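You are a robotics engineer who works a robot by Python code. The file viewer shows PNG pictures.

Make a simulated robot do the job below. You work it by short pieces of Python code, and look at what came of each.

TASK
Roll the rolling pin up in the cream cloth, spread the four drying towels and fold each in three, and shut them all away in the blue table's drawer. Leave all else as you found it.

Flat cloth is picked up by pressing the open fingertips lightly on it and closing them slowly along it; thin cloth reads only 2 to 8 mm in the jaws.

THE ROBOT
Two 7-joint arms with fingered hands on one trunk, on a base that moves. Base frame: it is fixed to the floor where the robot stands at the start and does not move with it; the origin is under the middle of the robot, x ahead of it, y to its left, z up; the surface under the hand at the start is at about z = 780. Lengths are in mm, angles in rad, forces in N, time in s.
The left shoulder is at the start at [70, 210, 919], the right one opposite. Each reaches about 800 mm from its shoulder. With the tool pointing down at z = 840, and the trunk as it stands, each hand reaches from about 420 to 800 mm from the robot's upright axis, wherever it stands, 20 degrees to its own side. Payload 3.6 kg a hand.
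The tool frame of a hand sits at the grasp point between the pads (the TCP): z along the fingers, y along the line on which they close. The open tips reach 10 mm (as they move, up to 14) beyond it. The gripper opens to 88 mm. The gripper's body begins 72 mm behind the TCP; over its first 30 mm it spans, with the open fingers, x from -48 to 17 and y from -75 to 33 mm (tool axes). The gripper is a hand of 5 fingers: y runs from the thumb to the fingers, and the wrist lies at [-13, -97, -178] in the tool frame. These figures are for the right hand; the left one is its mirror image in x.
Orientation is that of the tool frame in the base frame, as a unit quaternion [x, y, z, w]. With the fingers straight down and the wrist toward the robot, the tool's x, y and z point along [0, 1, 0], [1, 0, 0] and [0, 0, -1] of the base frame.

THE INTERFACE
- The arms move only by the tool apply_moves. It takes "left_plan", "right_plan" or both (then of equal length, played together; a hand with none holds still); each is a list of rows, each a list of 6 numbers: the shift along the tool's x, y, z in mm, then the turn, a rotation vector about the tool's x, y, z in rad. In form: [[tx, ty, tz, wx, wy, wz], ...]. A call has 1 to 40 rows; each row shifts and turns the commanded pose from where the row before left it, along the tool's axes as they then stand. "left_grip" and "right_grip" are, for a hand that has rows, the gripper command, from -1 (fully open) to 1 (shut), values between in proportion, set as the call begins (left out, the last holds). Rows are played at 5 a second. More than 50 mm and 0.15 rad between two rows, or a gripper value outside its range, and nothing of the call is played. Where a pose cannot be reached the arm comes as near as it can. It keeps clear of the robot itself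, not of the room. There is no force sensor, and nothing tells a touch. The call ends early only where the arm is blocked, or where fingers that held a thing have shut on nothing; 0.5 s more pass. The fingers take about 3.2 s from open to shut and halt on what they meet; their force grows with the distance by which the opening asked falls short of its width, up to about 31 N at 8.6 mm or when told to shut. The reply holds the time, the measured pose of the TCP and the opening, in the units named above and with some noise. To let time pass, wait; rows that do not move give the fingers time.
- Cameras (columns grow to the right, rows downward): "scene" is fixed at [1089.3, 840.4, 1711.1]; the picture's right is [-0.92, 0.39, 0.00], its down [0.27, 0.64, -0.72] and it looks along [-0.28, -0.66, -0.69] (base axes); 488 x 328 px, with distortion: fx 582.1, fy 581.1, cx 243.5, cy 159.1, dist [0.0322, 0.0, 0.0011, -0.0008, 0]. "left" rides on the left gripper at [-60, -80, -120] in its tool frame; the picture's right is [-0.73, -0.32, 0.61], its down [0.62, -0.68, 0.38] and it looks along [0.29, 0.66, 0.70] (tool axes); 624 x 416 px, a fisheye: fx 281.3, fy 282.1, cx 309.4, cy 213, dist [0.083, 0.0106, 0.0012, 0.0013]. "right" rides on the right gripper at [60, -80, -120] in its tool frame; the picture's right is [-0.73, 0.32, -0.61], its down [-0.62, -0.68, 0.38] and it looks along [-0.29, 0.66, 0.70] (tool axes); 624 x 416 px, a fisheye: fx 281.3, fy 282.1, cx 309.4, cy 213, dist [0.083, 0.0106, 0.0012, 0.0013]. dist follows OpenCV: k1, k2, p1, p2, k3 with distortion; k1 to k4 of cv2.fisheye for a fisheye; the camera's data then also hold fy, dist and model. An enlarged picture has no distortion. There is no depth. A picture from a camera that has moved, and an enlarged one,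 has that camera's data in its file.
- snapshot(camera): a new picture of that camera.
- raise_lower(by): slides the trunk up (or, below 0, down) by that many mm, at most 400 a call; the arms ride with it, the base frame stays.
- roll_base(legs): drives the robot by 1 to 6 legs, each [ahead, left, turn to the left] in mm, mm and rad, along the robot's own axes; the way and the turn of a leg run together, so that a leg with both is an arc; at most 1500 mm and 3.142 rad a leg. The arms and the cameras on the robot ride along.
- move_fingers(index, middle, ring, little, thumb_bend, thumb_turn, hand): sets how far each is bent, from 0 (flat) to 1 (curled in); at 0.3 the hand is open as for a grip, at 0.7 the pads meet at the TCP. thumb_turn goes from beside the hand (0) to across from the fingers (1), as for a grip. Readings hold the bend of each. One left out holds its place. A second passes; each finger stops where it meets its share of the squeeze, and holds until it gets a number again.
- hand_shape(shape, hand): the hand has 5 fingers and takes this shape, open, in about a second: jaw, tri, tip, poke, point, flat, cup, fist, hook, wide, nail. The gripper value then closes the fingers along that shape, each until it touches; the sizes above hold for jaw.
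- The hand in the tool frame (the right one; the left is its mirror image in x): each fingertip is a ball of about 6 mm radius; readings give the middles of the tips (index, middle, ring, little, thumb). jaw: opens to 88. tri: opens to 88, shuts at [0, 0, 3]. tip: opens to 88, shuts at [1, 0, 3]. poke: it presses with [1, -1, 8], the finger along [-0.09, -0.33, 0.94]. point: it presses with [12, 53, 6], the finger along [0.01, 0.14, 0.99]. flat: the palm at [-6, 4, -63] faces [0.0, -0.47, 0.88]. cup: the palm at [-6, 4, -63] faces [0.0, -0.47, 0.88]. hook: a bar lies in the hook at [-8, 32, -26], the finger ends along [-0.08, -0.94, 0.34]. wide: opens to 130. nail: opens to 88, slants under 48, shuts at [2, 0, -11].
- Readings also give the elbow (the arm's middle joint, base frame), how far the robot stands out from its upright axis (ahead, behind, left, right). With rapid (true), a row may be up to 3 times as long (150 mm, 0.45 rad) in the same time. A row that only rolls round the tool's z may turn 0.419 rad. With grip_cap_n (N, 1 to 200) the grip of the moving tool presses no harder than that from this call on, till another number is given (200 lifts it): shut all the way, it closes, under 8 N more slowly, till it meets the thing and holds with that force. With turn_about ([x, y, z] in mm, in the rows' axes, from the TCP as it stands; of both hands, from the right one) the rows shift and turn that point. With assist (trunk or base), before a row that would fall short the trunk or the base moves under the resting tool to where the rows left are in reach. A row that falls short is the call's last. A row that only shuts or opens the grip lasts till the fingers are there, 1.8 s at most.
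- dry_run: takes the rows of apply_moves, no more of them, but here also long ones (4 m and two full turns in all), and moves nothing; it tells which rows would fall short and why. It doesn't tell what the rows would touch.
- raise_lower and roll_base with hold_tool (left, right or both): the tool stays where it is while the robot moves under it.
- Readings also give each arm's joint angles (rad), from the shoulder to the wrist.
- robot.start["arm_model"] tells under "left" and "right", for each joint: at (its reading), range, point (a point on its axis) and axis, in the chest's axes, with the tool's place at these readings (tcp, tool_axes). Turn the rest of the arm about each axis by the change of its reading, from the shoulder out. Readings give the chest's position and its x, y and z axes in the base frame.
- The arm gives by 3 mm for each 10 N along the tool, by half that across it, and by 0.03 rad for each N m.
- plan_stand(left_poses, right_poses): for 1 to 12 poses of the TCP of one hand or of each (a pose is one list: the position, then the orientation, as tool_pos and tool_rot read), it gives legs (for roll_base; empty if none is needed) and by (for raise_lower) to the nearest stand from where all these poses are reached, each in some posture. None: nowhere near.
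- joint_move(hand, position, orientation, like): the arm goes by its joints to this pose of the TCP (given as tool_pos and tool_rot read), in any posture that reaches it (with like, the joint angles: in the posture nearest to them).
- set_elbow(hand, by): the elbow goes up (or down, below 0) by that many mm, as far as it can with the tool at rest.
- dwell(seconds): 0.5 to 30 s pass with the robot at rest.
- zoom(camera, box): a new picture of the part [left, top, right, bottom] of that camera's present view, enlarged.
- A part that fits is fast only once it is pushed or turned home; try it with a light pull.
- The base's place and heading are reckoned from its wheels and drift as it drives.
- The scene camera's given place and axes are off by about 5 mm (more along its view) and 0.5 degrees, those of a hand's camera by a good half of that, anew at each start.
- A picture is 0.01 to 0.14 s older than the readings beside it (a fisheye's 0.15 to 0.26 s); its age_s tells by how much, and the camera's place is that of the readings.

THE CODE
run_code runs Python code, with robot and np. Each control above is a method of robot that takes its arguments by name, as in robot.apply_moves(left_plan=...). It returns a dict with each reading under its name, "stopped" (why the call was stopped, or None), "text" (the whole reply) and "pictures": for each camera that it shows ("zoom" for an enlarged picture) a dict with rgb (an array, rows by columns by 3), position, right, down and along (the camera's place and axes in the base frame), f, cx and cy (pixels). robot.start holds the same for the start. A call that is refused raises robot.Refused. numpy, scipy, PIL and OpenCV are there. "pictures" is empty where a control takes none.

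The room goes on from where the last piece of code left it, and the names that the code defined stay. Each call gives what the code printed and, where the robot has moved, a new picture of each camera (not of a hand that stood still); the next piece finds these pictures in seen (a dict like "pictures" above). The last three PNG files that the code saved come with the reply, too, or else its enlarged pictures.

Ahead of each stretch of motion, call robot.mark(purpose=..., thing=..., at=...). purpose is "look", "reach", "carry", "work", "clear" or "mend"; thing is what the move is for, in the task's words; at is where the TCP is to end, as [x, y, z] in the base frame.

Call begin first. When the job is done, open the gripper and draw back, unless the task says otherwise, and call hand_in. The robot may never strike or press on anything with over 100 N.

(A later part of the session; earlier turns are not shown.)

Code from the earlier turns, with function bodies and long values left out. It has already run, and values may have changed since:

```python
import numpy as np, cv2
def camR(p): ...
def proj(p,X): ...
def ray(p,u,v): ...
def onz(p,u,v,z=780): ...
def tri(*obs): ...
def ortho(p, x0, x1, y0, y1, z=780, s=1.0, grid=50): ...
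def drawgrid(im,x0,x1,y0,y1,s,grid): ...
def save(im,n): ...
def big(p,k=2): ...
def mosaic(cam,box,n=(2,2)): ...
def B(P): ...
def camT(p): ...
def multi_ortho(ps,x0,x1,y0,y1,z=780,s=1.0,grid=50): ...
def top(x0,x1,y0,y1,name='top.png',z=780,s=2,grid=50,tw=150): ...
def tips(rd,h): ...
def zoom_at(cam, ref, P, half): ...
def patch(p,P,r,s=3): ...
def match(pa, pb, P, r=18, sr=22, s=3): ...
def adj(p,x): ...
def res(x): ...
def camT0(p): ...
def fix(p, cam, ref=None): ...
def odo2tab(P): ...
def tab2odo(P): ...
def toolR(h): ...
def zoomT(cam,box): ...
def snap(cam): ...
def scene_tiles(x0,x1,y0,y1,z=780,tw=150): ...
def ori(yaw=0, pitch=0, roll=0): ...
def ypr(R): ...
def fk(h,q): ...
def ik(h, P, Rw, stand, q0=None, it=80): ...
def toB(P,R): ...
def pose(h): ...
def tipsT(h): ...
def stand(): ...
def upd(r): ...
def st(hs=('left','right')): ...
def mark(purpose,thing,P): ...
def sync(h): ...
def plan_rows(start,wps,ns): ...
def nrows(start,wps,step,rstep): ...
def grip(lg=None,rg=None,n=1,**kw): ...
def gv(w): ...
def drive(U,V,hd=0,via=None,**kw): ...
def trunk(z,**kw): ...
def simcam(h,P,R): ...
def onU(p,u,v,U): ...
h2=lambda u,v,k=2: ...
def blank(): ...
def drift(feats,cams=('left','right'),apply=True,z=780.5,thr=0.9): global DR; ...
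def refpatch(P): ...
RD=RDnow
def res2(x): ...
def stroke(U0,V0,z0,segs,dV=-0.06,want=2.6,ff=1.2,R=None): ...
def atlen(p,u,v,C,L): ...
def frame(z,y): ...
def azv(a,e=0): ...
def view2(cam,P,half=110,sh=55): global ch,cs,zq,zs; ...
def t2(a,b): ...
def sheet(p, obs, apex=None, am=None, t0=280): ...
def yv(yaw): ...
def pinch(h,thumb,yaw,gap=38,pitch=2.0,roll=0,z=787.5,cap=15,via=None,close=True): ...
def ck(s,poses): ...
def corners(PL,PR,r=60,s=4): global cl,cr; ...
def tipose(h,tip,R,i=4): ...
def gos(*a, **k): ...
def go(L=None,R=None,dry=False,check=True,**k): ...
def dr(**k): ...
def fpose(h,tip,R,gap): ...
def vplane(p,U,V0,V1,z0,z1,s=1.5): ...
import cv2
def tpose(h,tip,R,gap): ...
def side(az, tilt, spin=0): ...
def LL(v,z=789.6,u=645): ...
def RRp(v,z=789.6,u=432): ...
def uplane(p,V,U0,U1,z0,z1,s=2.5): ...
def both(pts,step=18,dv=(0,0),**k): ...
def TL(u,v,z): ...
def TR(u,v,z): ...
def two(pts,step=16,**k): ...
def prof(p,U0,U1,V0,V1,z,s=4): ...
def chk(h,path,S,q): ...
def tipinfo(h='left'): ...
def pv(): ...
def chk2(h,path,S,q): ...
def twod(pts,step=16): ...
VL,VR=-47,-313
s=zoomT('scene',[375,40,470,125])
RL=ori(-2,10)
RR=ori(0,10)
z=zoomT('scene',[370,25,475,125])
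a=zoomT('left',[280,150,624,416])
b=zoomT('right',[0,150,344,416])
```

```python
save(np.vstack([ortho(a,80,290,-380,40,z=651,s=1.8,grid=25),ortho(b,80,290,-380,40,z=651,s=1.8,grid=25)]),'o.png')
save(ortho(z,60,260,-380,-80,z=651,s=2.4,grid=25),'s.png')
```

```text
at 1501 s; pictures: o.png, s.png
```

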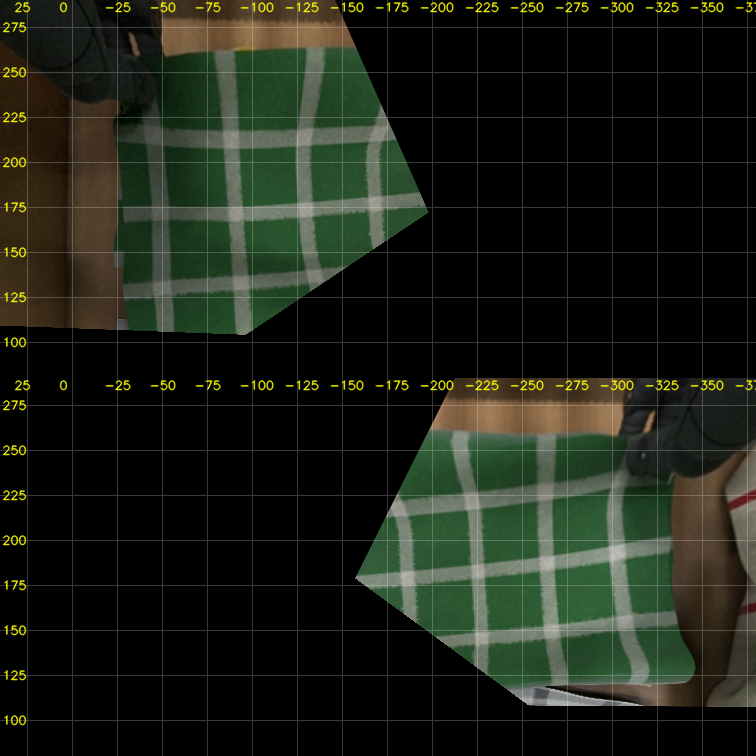

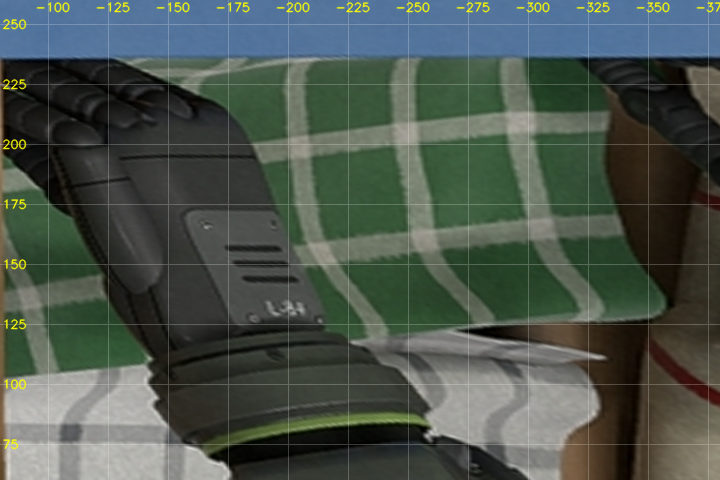

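```python
mark('clear','green drying towel',np.array([190,-178,800.]))
two([(246,664,245,664)],step=5)
gos(L=[(np.array([249,VL,671.]),RL)],R=[(np.array([248,VR,671.]),RR)],lg=gv(34),rg=gv(34),step=2,hold=4,grip_cap_n=20)
st(); pv()
```

```text
left [247.1 -44.8 664.2] [-2.   9.8 -0.1] err [1.1 2.2 0.2] gap 4.1
right [ 246.2 -310.6  664.5] [-0.1  9.9 -0.3] err [1.2 2.4 0.5] gap 2.5
left [250.7 -44.7 670.9] [-2.  10.  -0.1] err [ 1.7  2.3 -0.1] gap 32.4
right [ 249.4 -311.1  671. ] [-0.1  9.9 -0.3] err [ 1.4  1.9 -0. ] gap 34.5
left [250.7 -44.7 670.9] [-2.  10.  -0.1] gap 32.4 q [ 0.84  0.42 -2.04  1.08 -0.27 -0.7   2.2 ]
right [ 249.4 -311.1  671. ] [-0.1  9.9 -0.3] gap 34.5 q [ 0.81  0.28 -1.98  1.01 -0.18 -0.76  2.09]
stand [-265.3 -203.9   -0.9 1273.6] t 1503.9
at 1504 s; pictures: scene, right, left, pv.png
```

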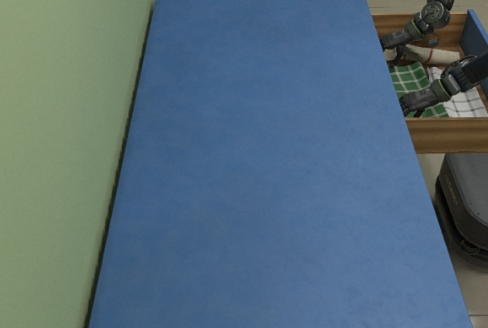

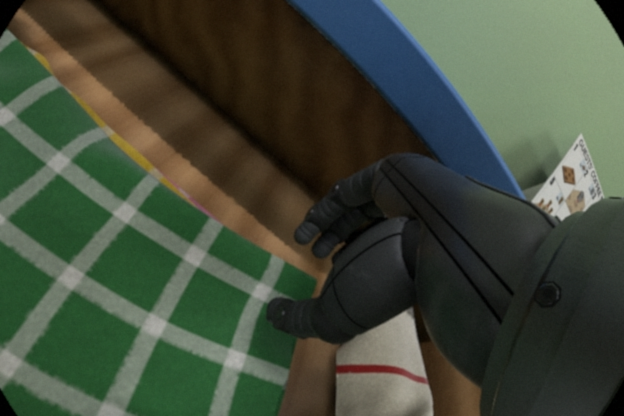

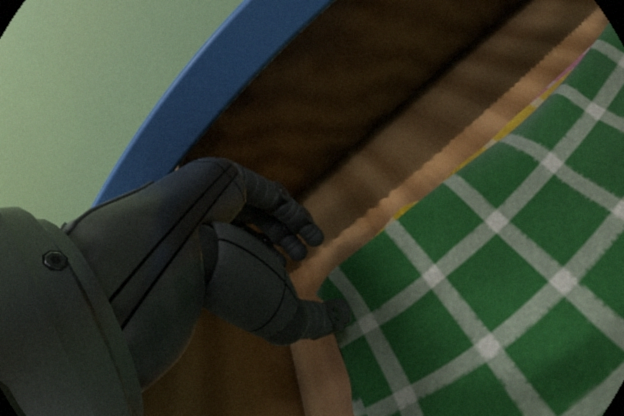

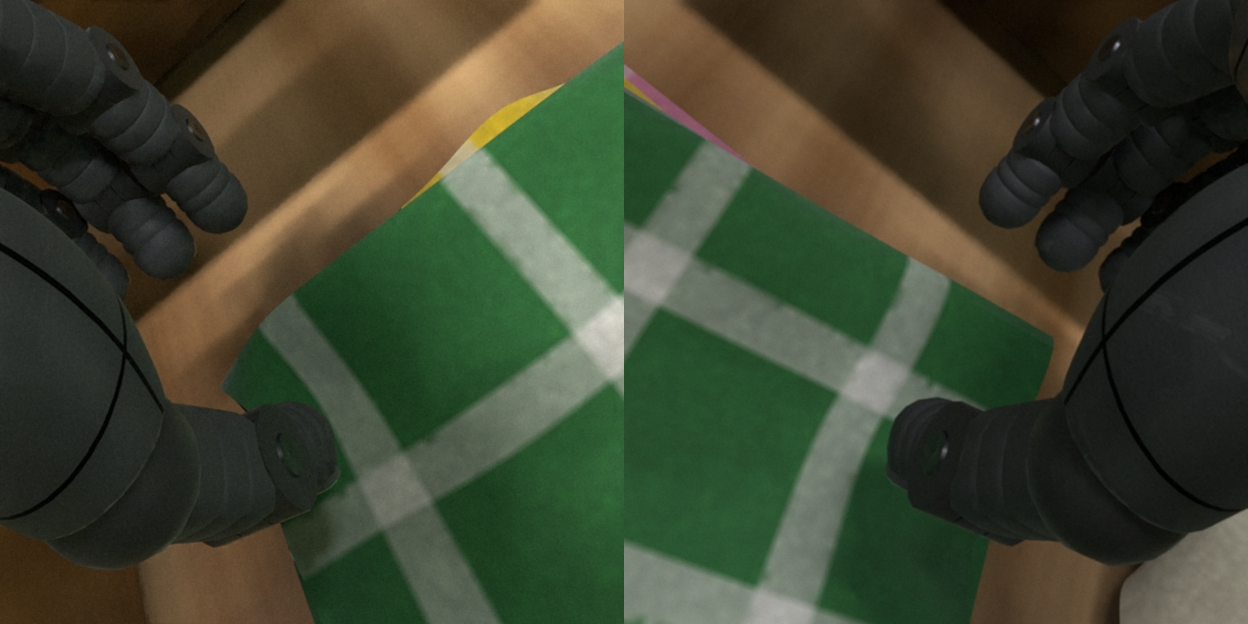

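```python
RL=ori(-2,10); RR=ori(0,10)
two([(243,690,243,690),(205,728,205,728),(170,860,170,860)],step=24)
st()
a=zoomT('left',[340,160,624,416]); b=zoomT('right',[0,160,284,416])
save(np.vstack([ortho(a,-60,320,-480,40,z=645,s=1.5),ortho(b,-60,320,-480,40,z=645,s=1.5)]),'o.png')
save(np.hstack([a['rgb'],b['rgb']]),'h.png')
z=zoomT('scene',[375,25,488,125]); save(z['rgb'],'z.png')
```

```text
left [170.9 -44.7 860.3] [-1.9  9.8 -0.1] err [0.9 2.3 0.3] gap 32.4
right [ 171.1 -311.   860.6] [-0.1 10.  -0.2] err [1.1 2.  0.6] gap 34.5
left [170.9 -44.7 860.3] [-1.9  9.8 -0.1] gap 32.4 q [ 1.2   0.85 -2.12  2.12 -0.05 -1.2   1.93]
right [ 171.1 -311.   860.6] [-0.1 10.  -0.2] gap 34.5 q [ 1.13  0.66 -2.01  2.06  0.02 -1.33  1.9 ]
stand [-265.4 -203.9   -0.9 1272.4] t 1506.5
at 1507 s; pictures: scene, right, left, o.png, h.png, z.png
```

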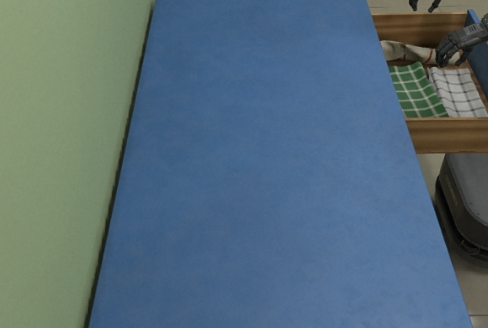

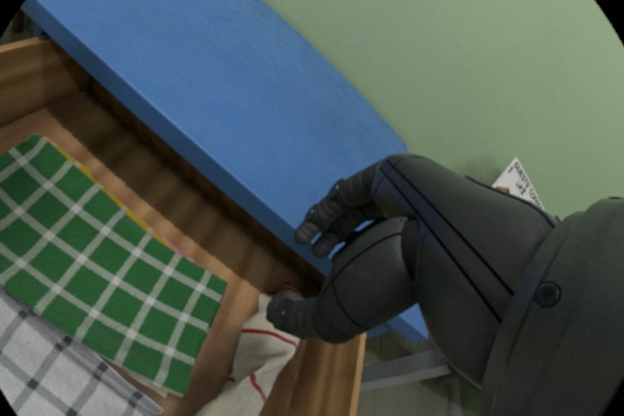

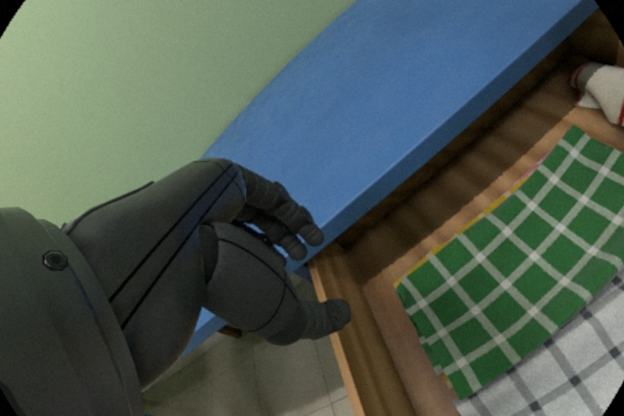

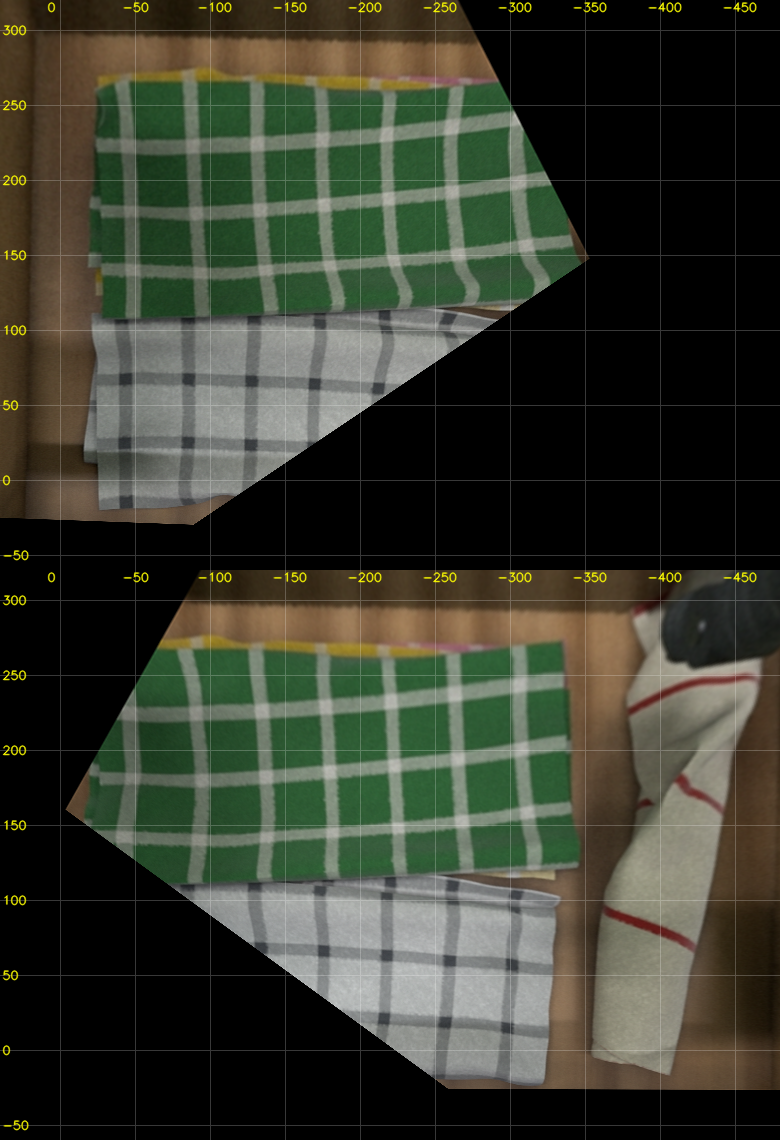

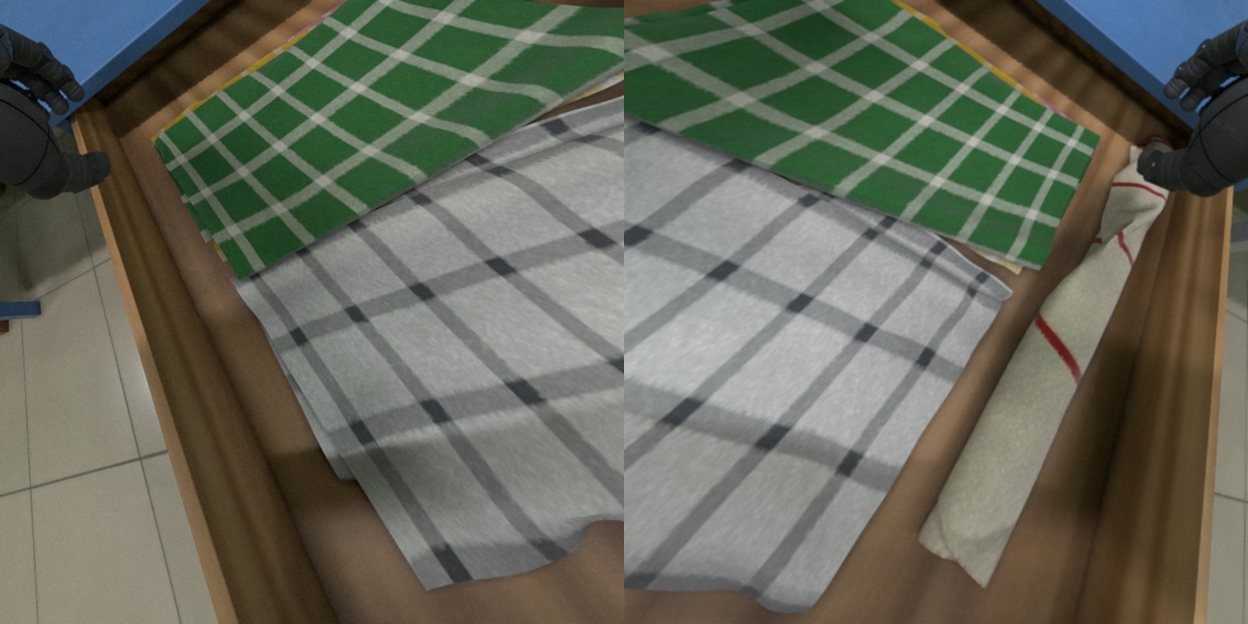

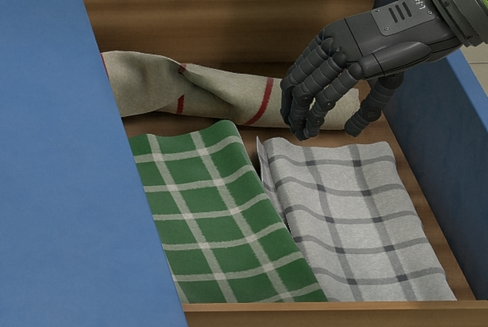

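```python
z=zoomT('scene',[418,58,490,106]); save(cv2.resize(z['rgb'],None,fx=2,fy=2,interpolation=cv2.INTER_CUBIC),'z.png')
a=zoomT('left',[430,360,520,416]); b=zoomT('right',[90,350,200,416])
print(a['rgb'].shape,b['rgb'].shape)
save(np.vstack([a['rgb'],b['rgb']]) if a['rgb'].shape[1]==b['rgb'].shape[1] else np.hstack([a['rgb'],b['rgb']]),'h.png')
```

```text
Traceback (most recent call last):
  File "code491", line 1, in <module>
    z=zoomT('scene',[418,58,490,106]); save(cv2.resize(z['rgb'],None,fx=2,fy=2,interpolation=cv2.INTER_CUBIC),'z.png')
Refused: 490 is not a number from 0 to 488
at 1507 s; pictures: none, as the robot has not moved
```

```python
z=zoomT('scene',[416,58,488,106]); save(cv2.resize(z['rgb'],None,fx=2,fy=2,interpolation=cv2.INTER_CUBIC),'z.png')
a=zoomT('left',[420,340,520,416]); b=zoomT('right',[90,340,200,416])
print(a['rgb'].shape,b['rgb'].shape)
save(np.vstack([a['rgb'],b['rgb']]) if a['rgb'].shape[1]==b['rgb'].shape[1] else np.hstack([a['rgb'],b['rgb']]),'h.png')
```

```text
(624, 624, 3) (624, 624, 3)
at 1507 s; pictures: z.png, h.png
```

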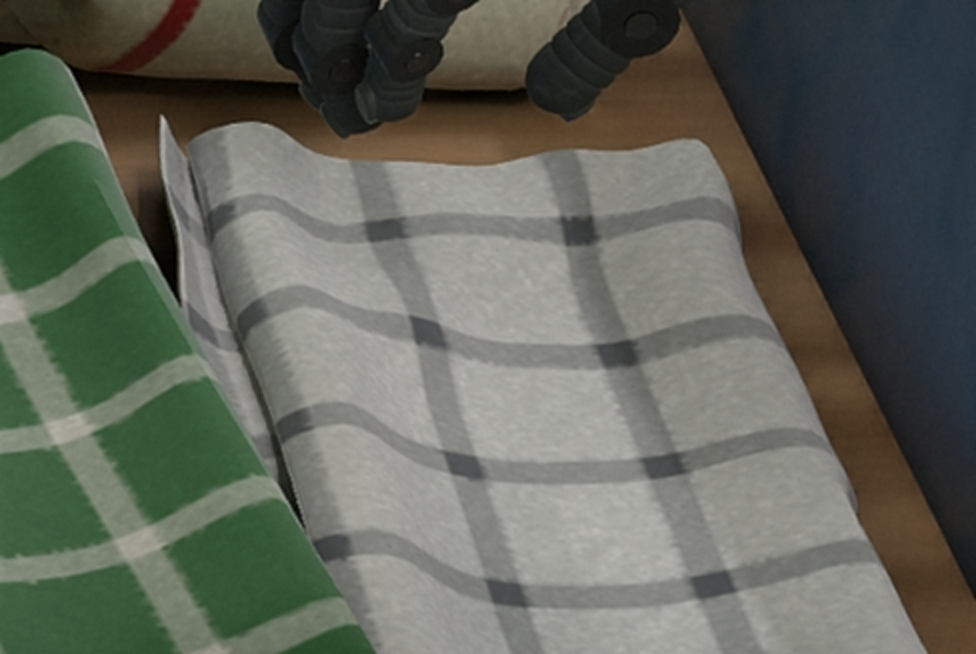

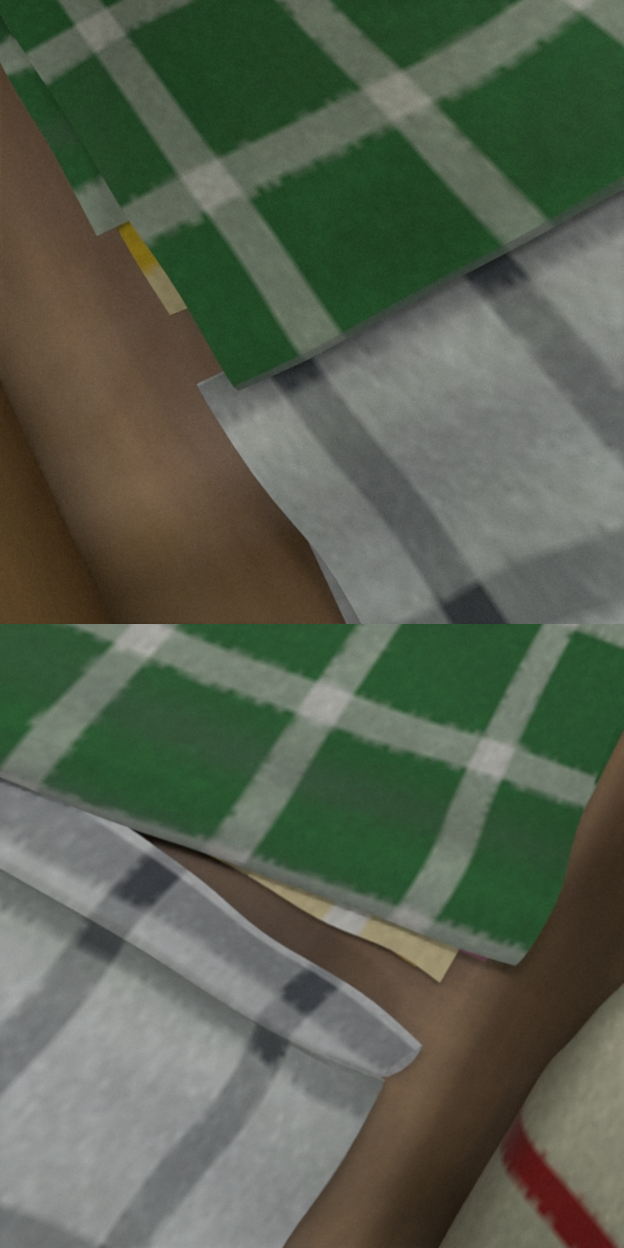

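```python
RL=ori(-2,-3); RR=ori(-2,-3); PL=np.array([70,-48,634.]); PR=np.array([66,-307,634.])
print(dr(L=[(PL+[20,0,130],RL),(PL+[0,0,50],RL),(PL,RL),(PL+[20,0,120],RL),(np.array([200,-48,1000.]),ori(-2,5))],R=[(PR+[20,0,130],RR),(PR+[0,0,50],RR),(PR,RR),(PR+[20,0,120],RR),(np.array([200,-307,1000.]),ori(0,5))],step=25))
for h,P in(('left',PL),('right',PR)):
    chk(h,[(P+[20,0,130],RL),(P,RL)],(-265.4,-203.9,-0.9,1272),np.array(RD[h+'_joint angles']))
```

```text
every row is in reach
[ 90. -48. 764.] err 0.0 0.000 margin 0.33 [ 0.42  0.85 -1.42  1.96 -0.06 -1.09  1.48] elbow [ -95.  215. 1069.]
[ 70. -48. 634.] err 0.0 0.000 margin 0.66 [ 0.15  0.59 -1.23  1.43 -0.34 -0.76  1.51] elbow [-140.  153. 1007.]
[  86. -307.  764.] err 0.0 0.000 margin 0.17 [ 0.37  0.64 -1.36  1.91 -0.1  -1.25  1.45] elbow [-103. -578. 1030.]
[  66. -307.  634.] err 0.0 0.000 margin 0.55 [ 0.13  0.42 -1.18  1.37 -0.38 -0.86  1.47] elbow [-154. -516.  985.]
at 1507 s; pictures: scene
```

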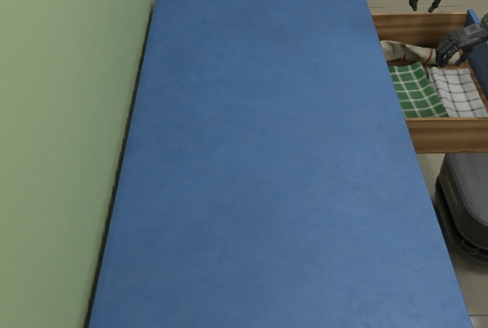

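```python
mark('mend','grey drying towel: take it out to refold',np.array([68,-178,634.]))
go(L=[(PL+[20,0,130],RL),(PL+[4,0,70],RL),(PL+[0,0,34],RL)],R=[(PR+[20,0,130],RR),(PR+[4,0,70],RR),(PR+[0,0,34],RR)],step=22,lg=gv(36),rg=gv(36))
st(); pv()
z=zoomT('scene',[400,10,488,125]); save(z['rgb'],'z.png')
l=snap('left'); r_=snap('right')
save(np.hstack([ortho(l,0,170,-160,20,z=638,s=2.8,grid=25),ortho(r_,0,170,-370,-190,z=638,s=2.8,grid=25)]),'o.png'); print(tipsT('left')); print(tipsT('right'))
```

```text
left [ 70.5 -45.8 668.3] [-1.9 -3.1 -0.1] err [0.5 2.2 0.3] gap 34.7
right [  66.9 -304.9  668.5] [-1.9 -3.  -0. ] err [0.9 2.1 0.5] gap 36.1
left [ 70.5 -45.8 668.3] [-1.9 -3.1 -0.1] gap 34.7 q [ 0.79  0.61 -2.17  1.61 -0.19 -0.99  2.14]
right [  66.9 -304.9  668.5] [-1.9 -3.  -0. ] gap 36.1 q [ 0.74  0.45 -2.09  1.56 -0.09 -1.1   2.09]
stand [-265.4 -203.9   -0.9 1272.8] t 1509.8
[[ 93.924 -51.826 664.546]
 [ 93.852 -37.118 663.247]
 [ 95.005 -22.642 666.288]
 [ 98.252 -10.926 676.529]
 [ 45.251 -45.078 666.341]]
[[  90.862 -301.19   664.251]
 [  89.742 -314.56   664.89 ]
 [  89.873 -329.172  667.263]
 [  92.437 -342.064  676.722]
 [  41.559 -304.126  667.922]]
at 1510 s; pictures: scene, right, left, pv.png, z.png, o.png
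```

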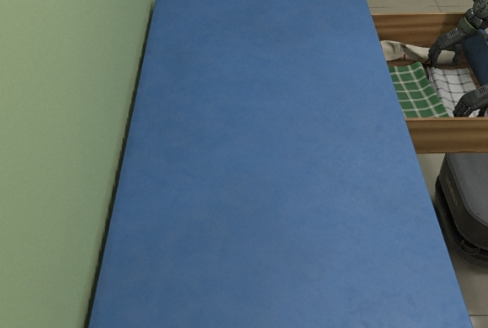

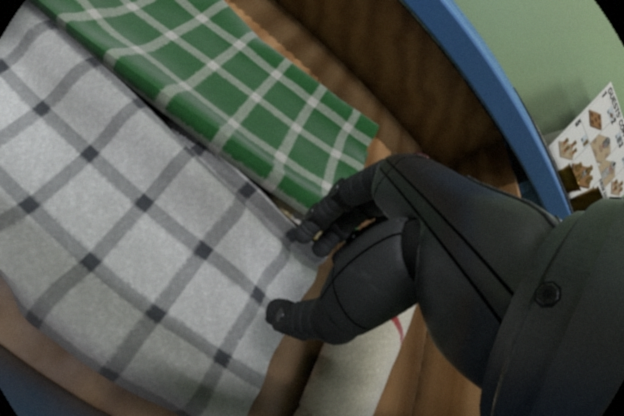

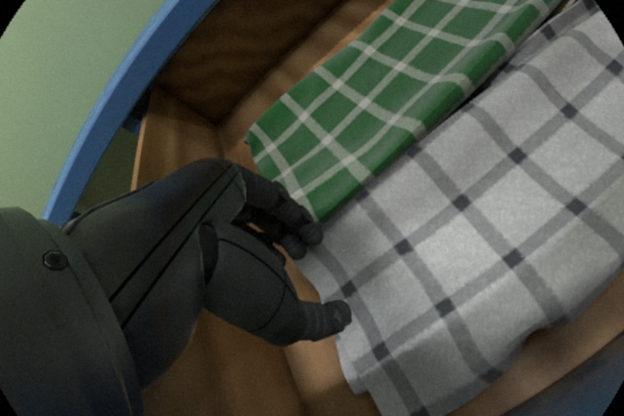

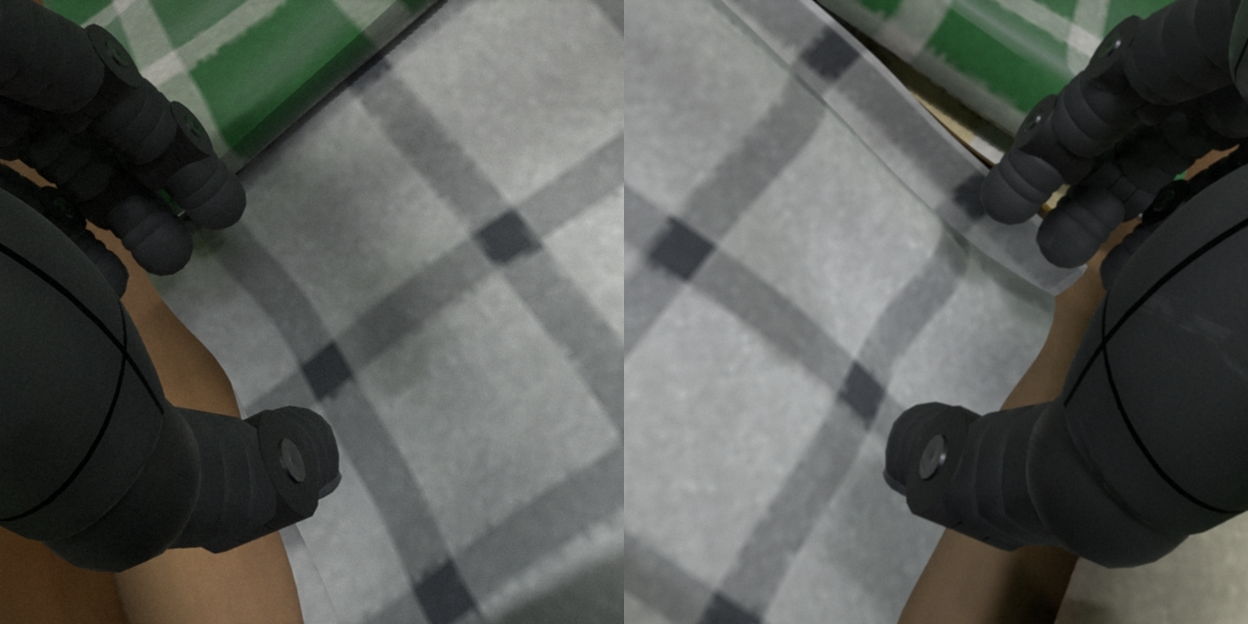

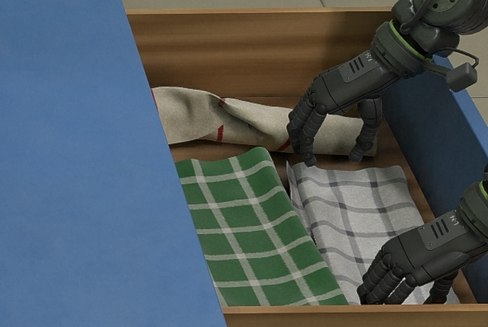

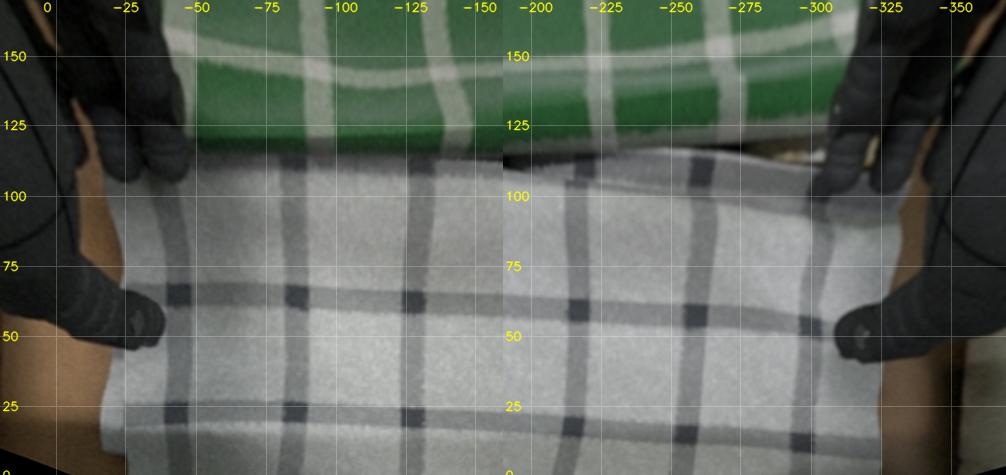

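```python
z=zoomT('scene',[428,5,488,80])
save(np.hstack([uplane(z,-238,-100,110,640,860,s=3),uplane(z,-305,-100,110,640,860,s=3)]),'u.png')
```

```text
at 1510 s; pictures: u.png
```

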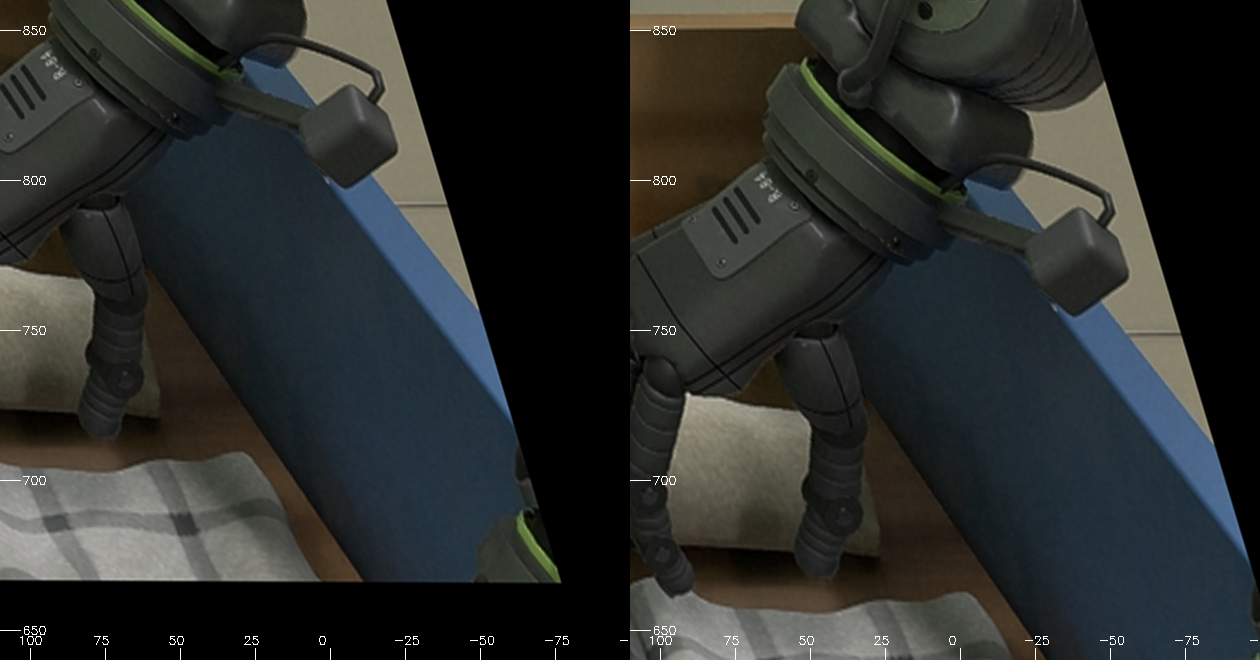

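```python
PL=np.array([69.5,-50,634.]); PR=np.array([58,-304,634.])
go(L=[(PL+[0,0,14],RL)],R=[(PR+[0,0,14],RR)],step=10); go(L=[(PL,RL)],R=[(PR,RR)],step=4)
st(); pv()
```

```text
left [ 70.4 -47.8 648.6] [-1.8 -2.9 -0.1] err [0.9 2.2 0.6] gap 34.7
right [  59.8 -302.5  648.9] [-1.9 -3.  -0. ] err [1.8 1.5 0.9] gap 36.1
left [ 71.  -48.  636.4] [-1.9 -2.6 -0.1] err [1.5 2.  2.4] gap 35.6
right [  59.9 -302.1  636.4] [-2.  -2.7 -0. ] err [1.9 1.9 2.4] gap 36.6
left [ 71.  -48.  636.4] [-1.9 -2.6 -0.1] gap 35.6 q [ 0.73  0.53 -2.17  1.45 -0.22 -0.93  2.21]
right [  59.9 -302.1  636.4] [-2.  -2.7 -0. ] gap 36.6 q [ 0.68  0.39 -2.1   1.41 -0.13 -1.04  2.15]
stand [-265.3 -203.9   -0.9 1272.4] t 1512.5
at 1512 s; pictures: scene, right, left, pv.png
```

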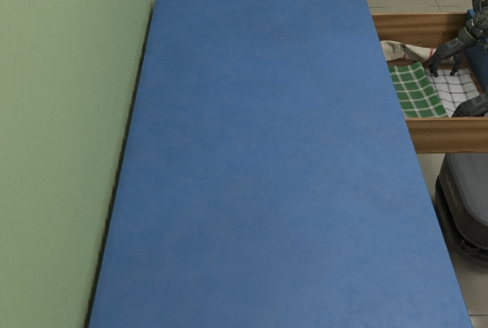

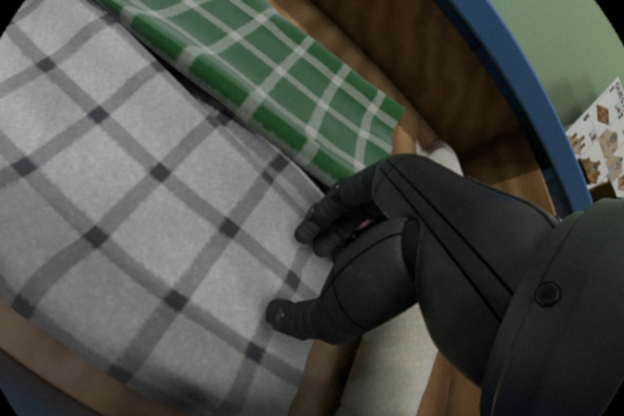

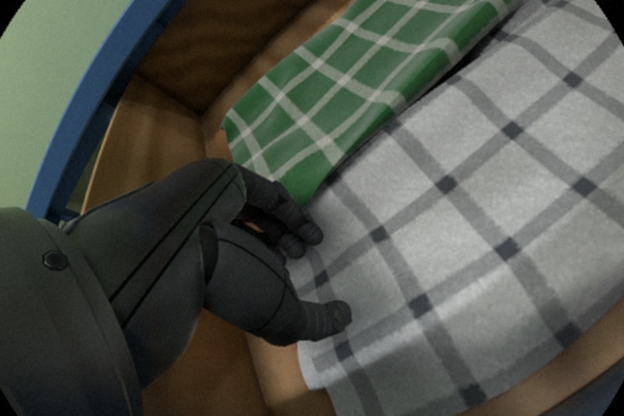

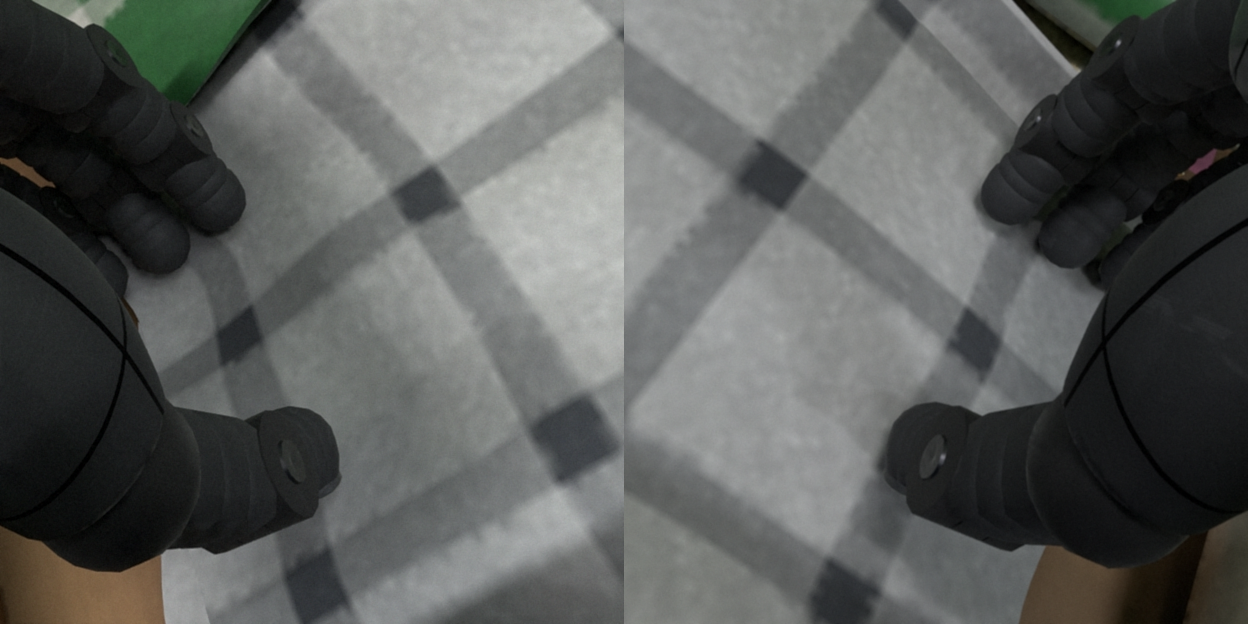

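```python
RL=ori(-2,0.5); RR=ori(-2,0.5); PL[2]=PR[2]=633.5
go(L=[(PL,RL)],R=[(PR,RR)],step=3)
gos(L=[(PL+[-2,0,0.3],RL)],R=[(PR+[0,0,0.3],RR)],lg=gv(13),rg=gv(13),step=2,hold=6,grip_cap_n=20)
grip(lg=1,rg=1,n=2,grip_cap_n=13)
gos(L=[(PL+[-2,0,10],RL),(PL+[-4,0,45],RL)],R=[(PR+[0,0,10],RR),(PR+[2,0,45],RR)],step=8)
st(); pv()
z=zoomT('scene',[400,10,488,125]); save(z['rgb'],'z.png')
```

```text
left [ 70.7 -48.  635.5] [-1.8  0.8 -0.1] err [1.2 2.  2. ] gap 34.5
right [  59.8 -302.8  636.1] [-1.9  0.6 -0.1] err [1.8 1.2 2.6] gap 34.0
left [ 68.9 -48.2 635. ] [-1.8  0.6 -0.1] err [1.4 1.8 1.2] gap 10.8
right [  59.5 -302.4  634.9] [-1.9  0.4 -0.1] err [1.5 1.6 1.1] gap 8.5
gaps 8.1 6.0
left [ 66.4 -47.6 679. ] [-1.8  0.4 -0.1] err [0.9 2.4 0.5] gap 6.9
right [  61.5 -302.5  679. ] [-1.9  0.4 -0.1] err [1.5 1.5 0.5] gap 6.0
left [ 66.4 -47.6 679. ] [-1.8  0.4 -0.1] gap 6.9 q [ 0.78  0.62 -2.17  1.66 -0.26 -1.07  2.17]
right [  61.5 -302.5  679. ] [-1.9  0.4 -0.1] gap 6.0 q [ 0.73  0.46 -2.1   1.61 -0.17 -1.18  2.13]
stand [-265.4 -203.9   -0.9 1273.2] t 1519.1
at 1520 s; pictures: scene, right, left, pv.png, z.png
```

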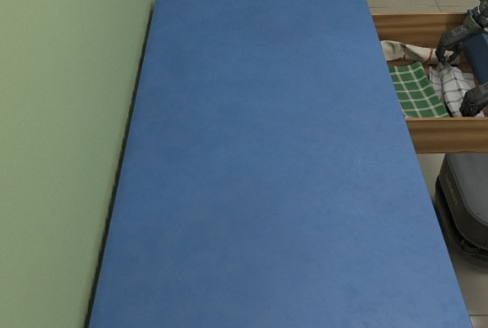

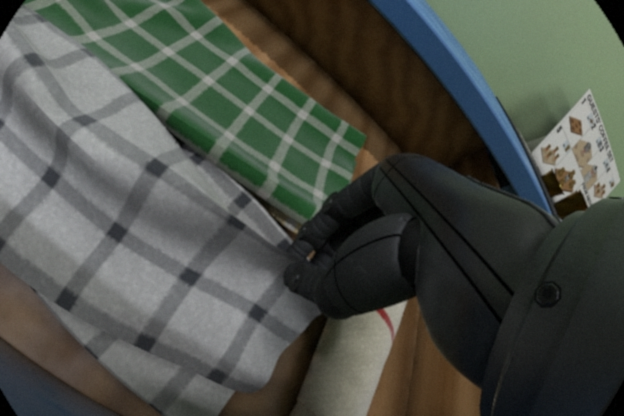

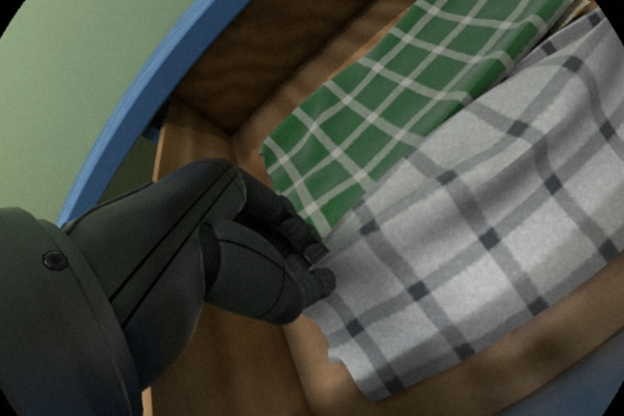

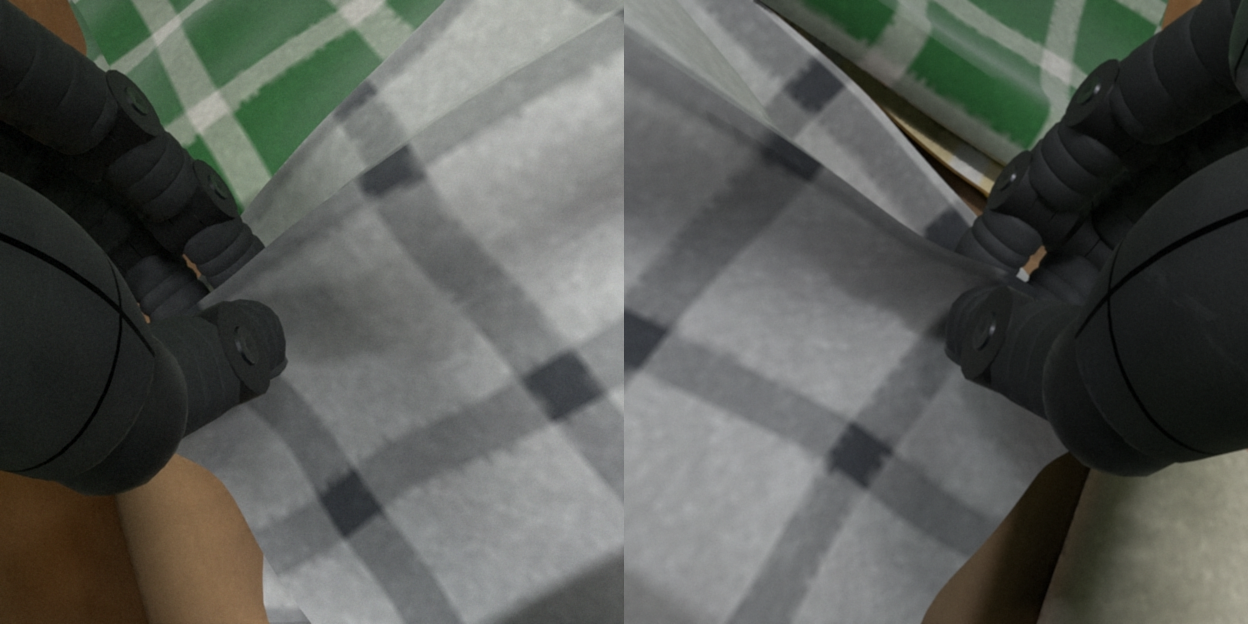

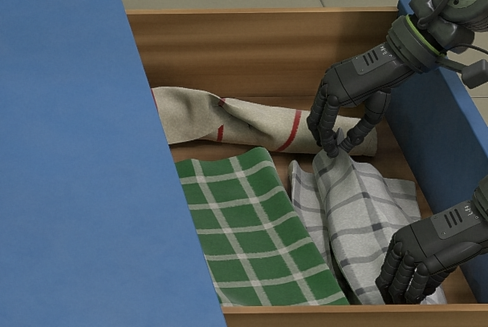

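```python
mark('mend','grey drying towel: lift it out',np.array([150,-176,930.]))
VL,VR=-49,-304; RL=ori(-1,0); RR=ori(-1,0)
gos(L=[(np.array([75,VL,760.]),RL),(np.array([110,VL,860.]),RL),(np.array([150,VL,925.]),RL)],R=[(np.array([72,VR,760.]),RR),(np.array([110,VR,860.]),RR),(np.array([150,VR,925.]),RR)],step=14)
st(); pv()
z=zoomT('scene',[390,0,488,125]); save(z['rgb'],'z.png')
a=zoomT('left',[330,150,624,416]); b=zoomT('right',[0,150,294,416])
save(np.hstack([a['rgb'],b['rgb']]),'h.png')
```

```text
left [151.7 -46.2 924.8] [-0.8  0.3 -0. ] err [ 1.7  2.8 -0.2] gap 6.9
right [ 151.4 -302.   925.4] [-1.1  0.4 -0.1] err [1.4 2.  0.4] gap 5.8
left [151.7 -46.2 924.8] [-0.8  0.3 -0. ] gap 6.9 q [ 1.33  0.94 -1.99  2.31  0.34 -1.26  1.72]
right [ 151.4 -302.   925.4] [-1.1  0.4 -0.1] gap 5.8 q [ 1.4   0.65 -2.04  2.23  0.43 -1.38  1.88]
stand [-265.4 -203.9   -0.9 1272.6] t 1525.1
at 1527 s; pictures: scene, right, left, pv.png, z.png, h.png
```

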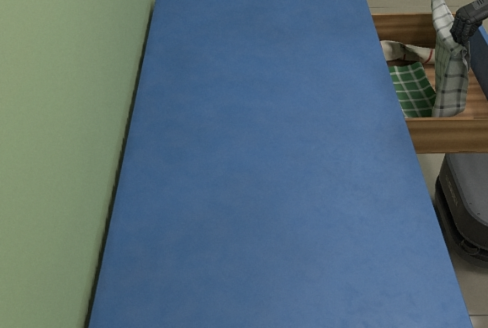

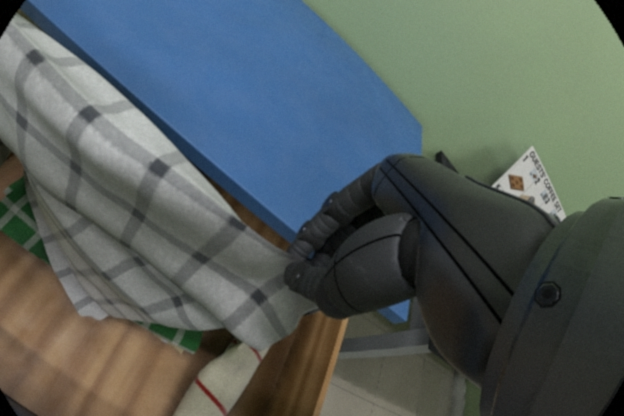

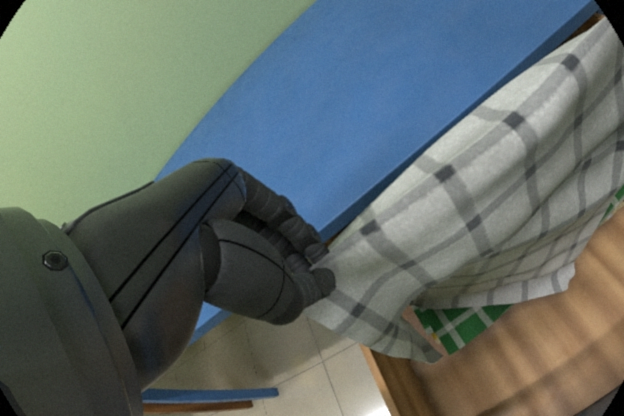

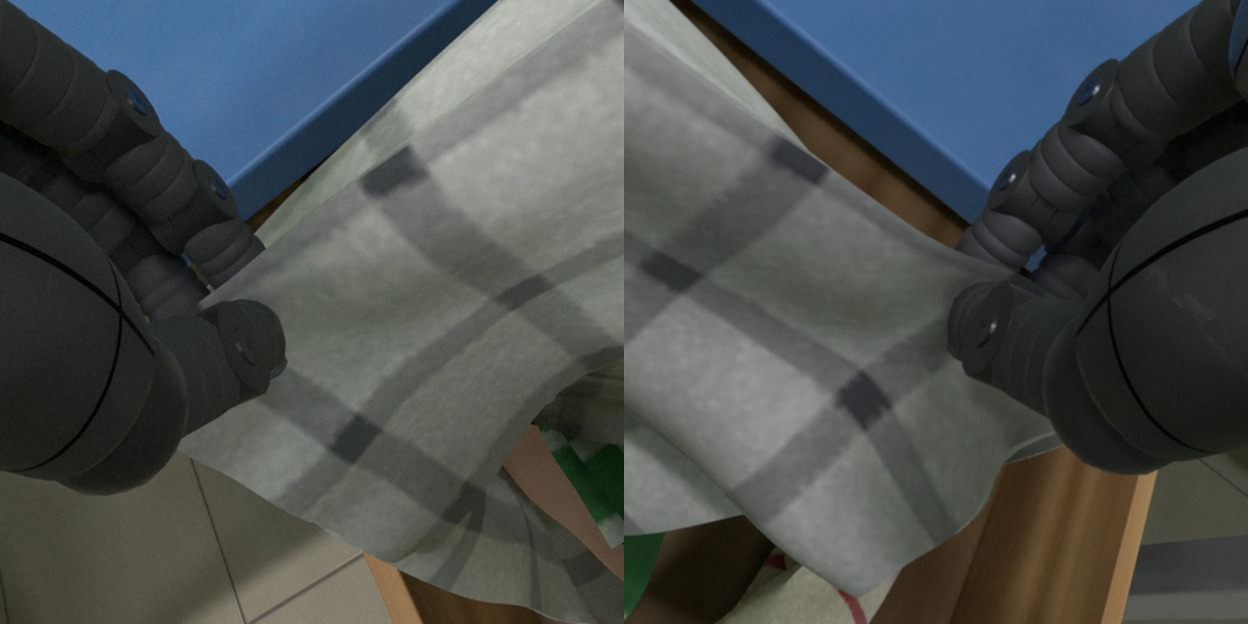

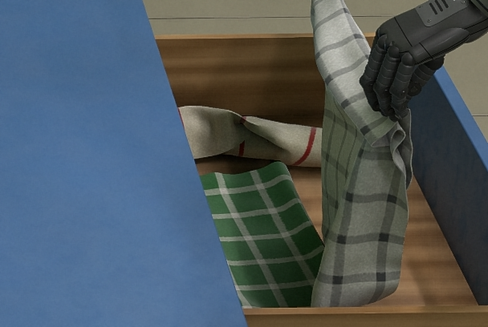

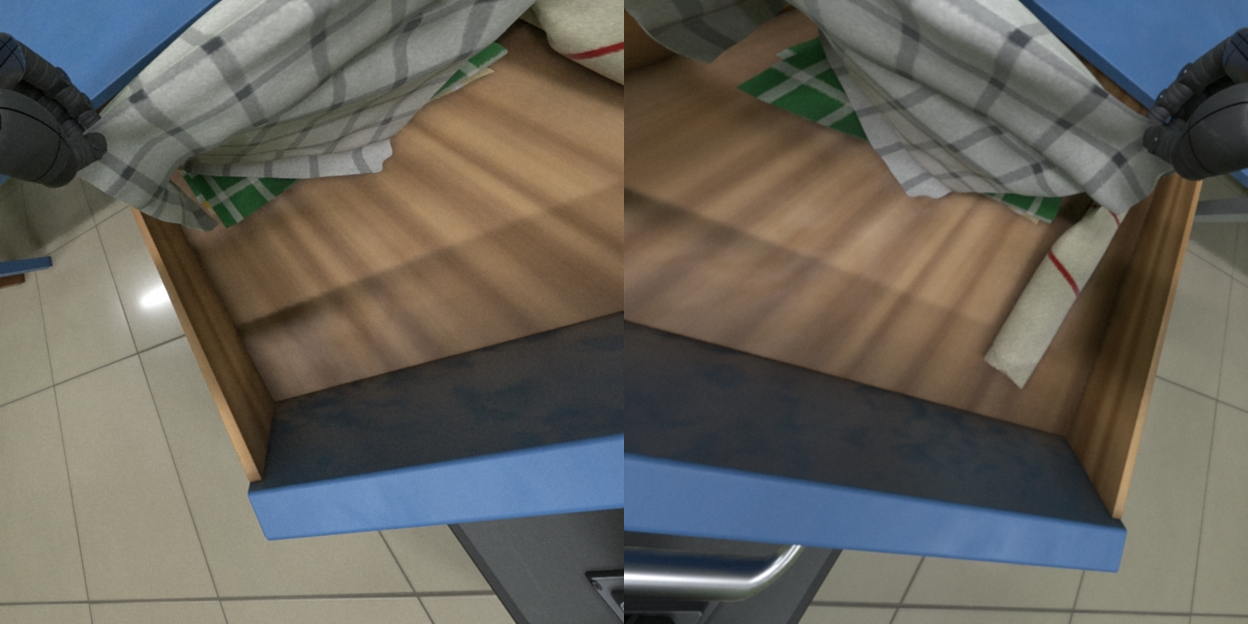

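```python
l=snap('left'); r_=snap('right')
print(tri((l,570,287),(r_,82,315)), tri((l,574,265),(r_,103,319)))
save(np.vstack([vplane(l,140,40,-380,620,960,s=1.6) if False else vplane(l,140,-380,40,620,960,s=1.6),vplane(r_,140,-380,40,620,960,s=1.6)]),'v.png')
z=zoomT('scene',[425,15,480,125]); save(cv2.resize(z['rgb'],None,fx=2,fy=2,interpolation=cv2.INTER_CUBIC),'z.png')
z2=zoomT('scene',[445,30,488,75]); save(cv2.resize(z2['rgb'],None,fx=2,fy=2,interpolation=cv2.INTER_CUBIC),'z2.png')
```

```text
(array([  86. , -199.3,  644.6]), [1.3, 1.3]) (array([  99.8, -222.4,  639.9]), [1.9, 1.9])
at 1527 s; pictures: v.png, z.png, z2.png
```

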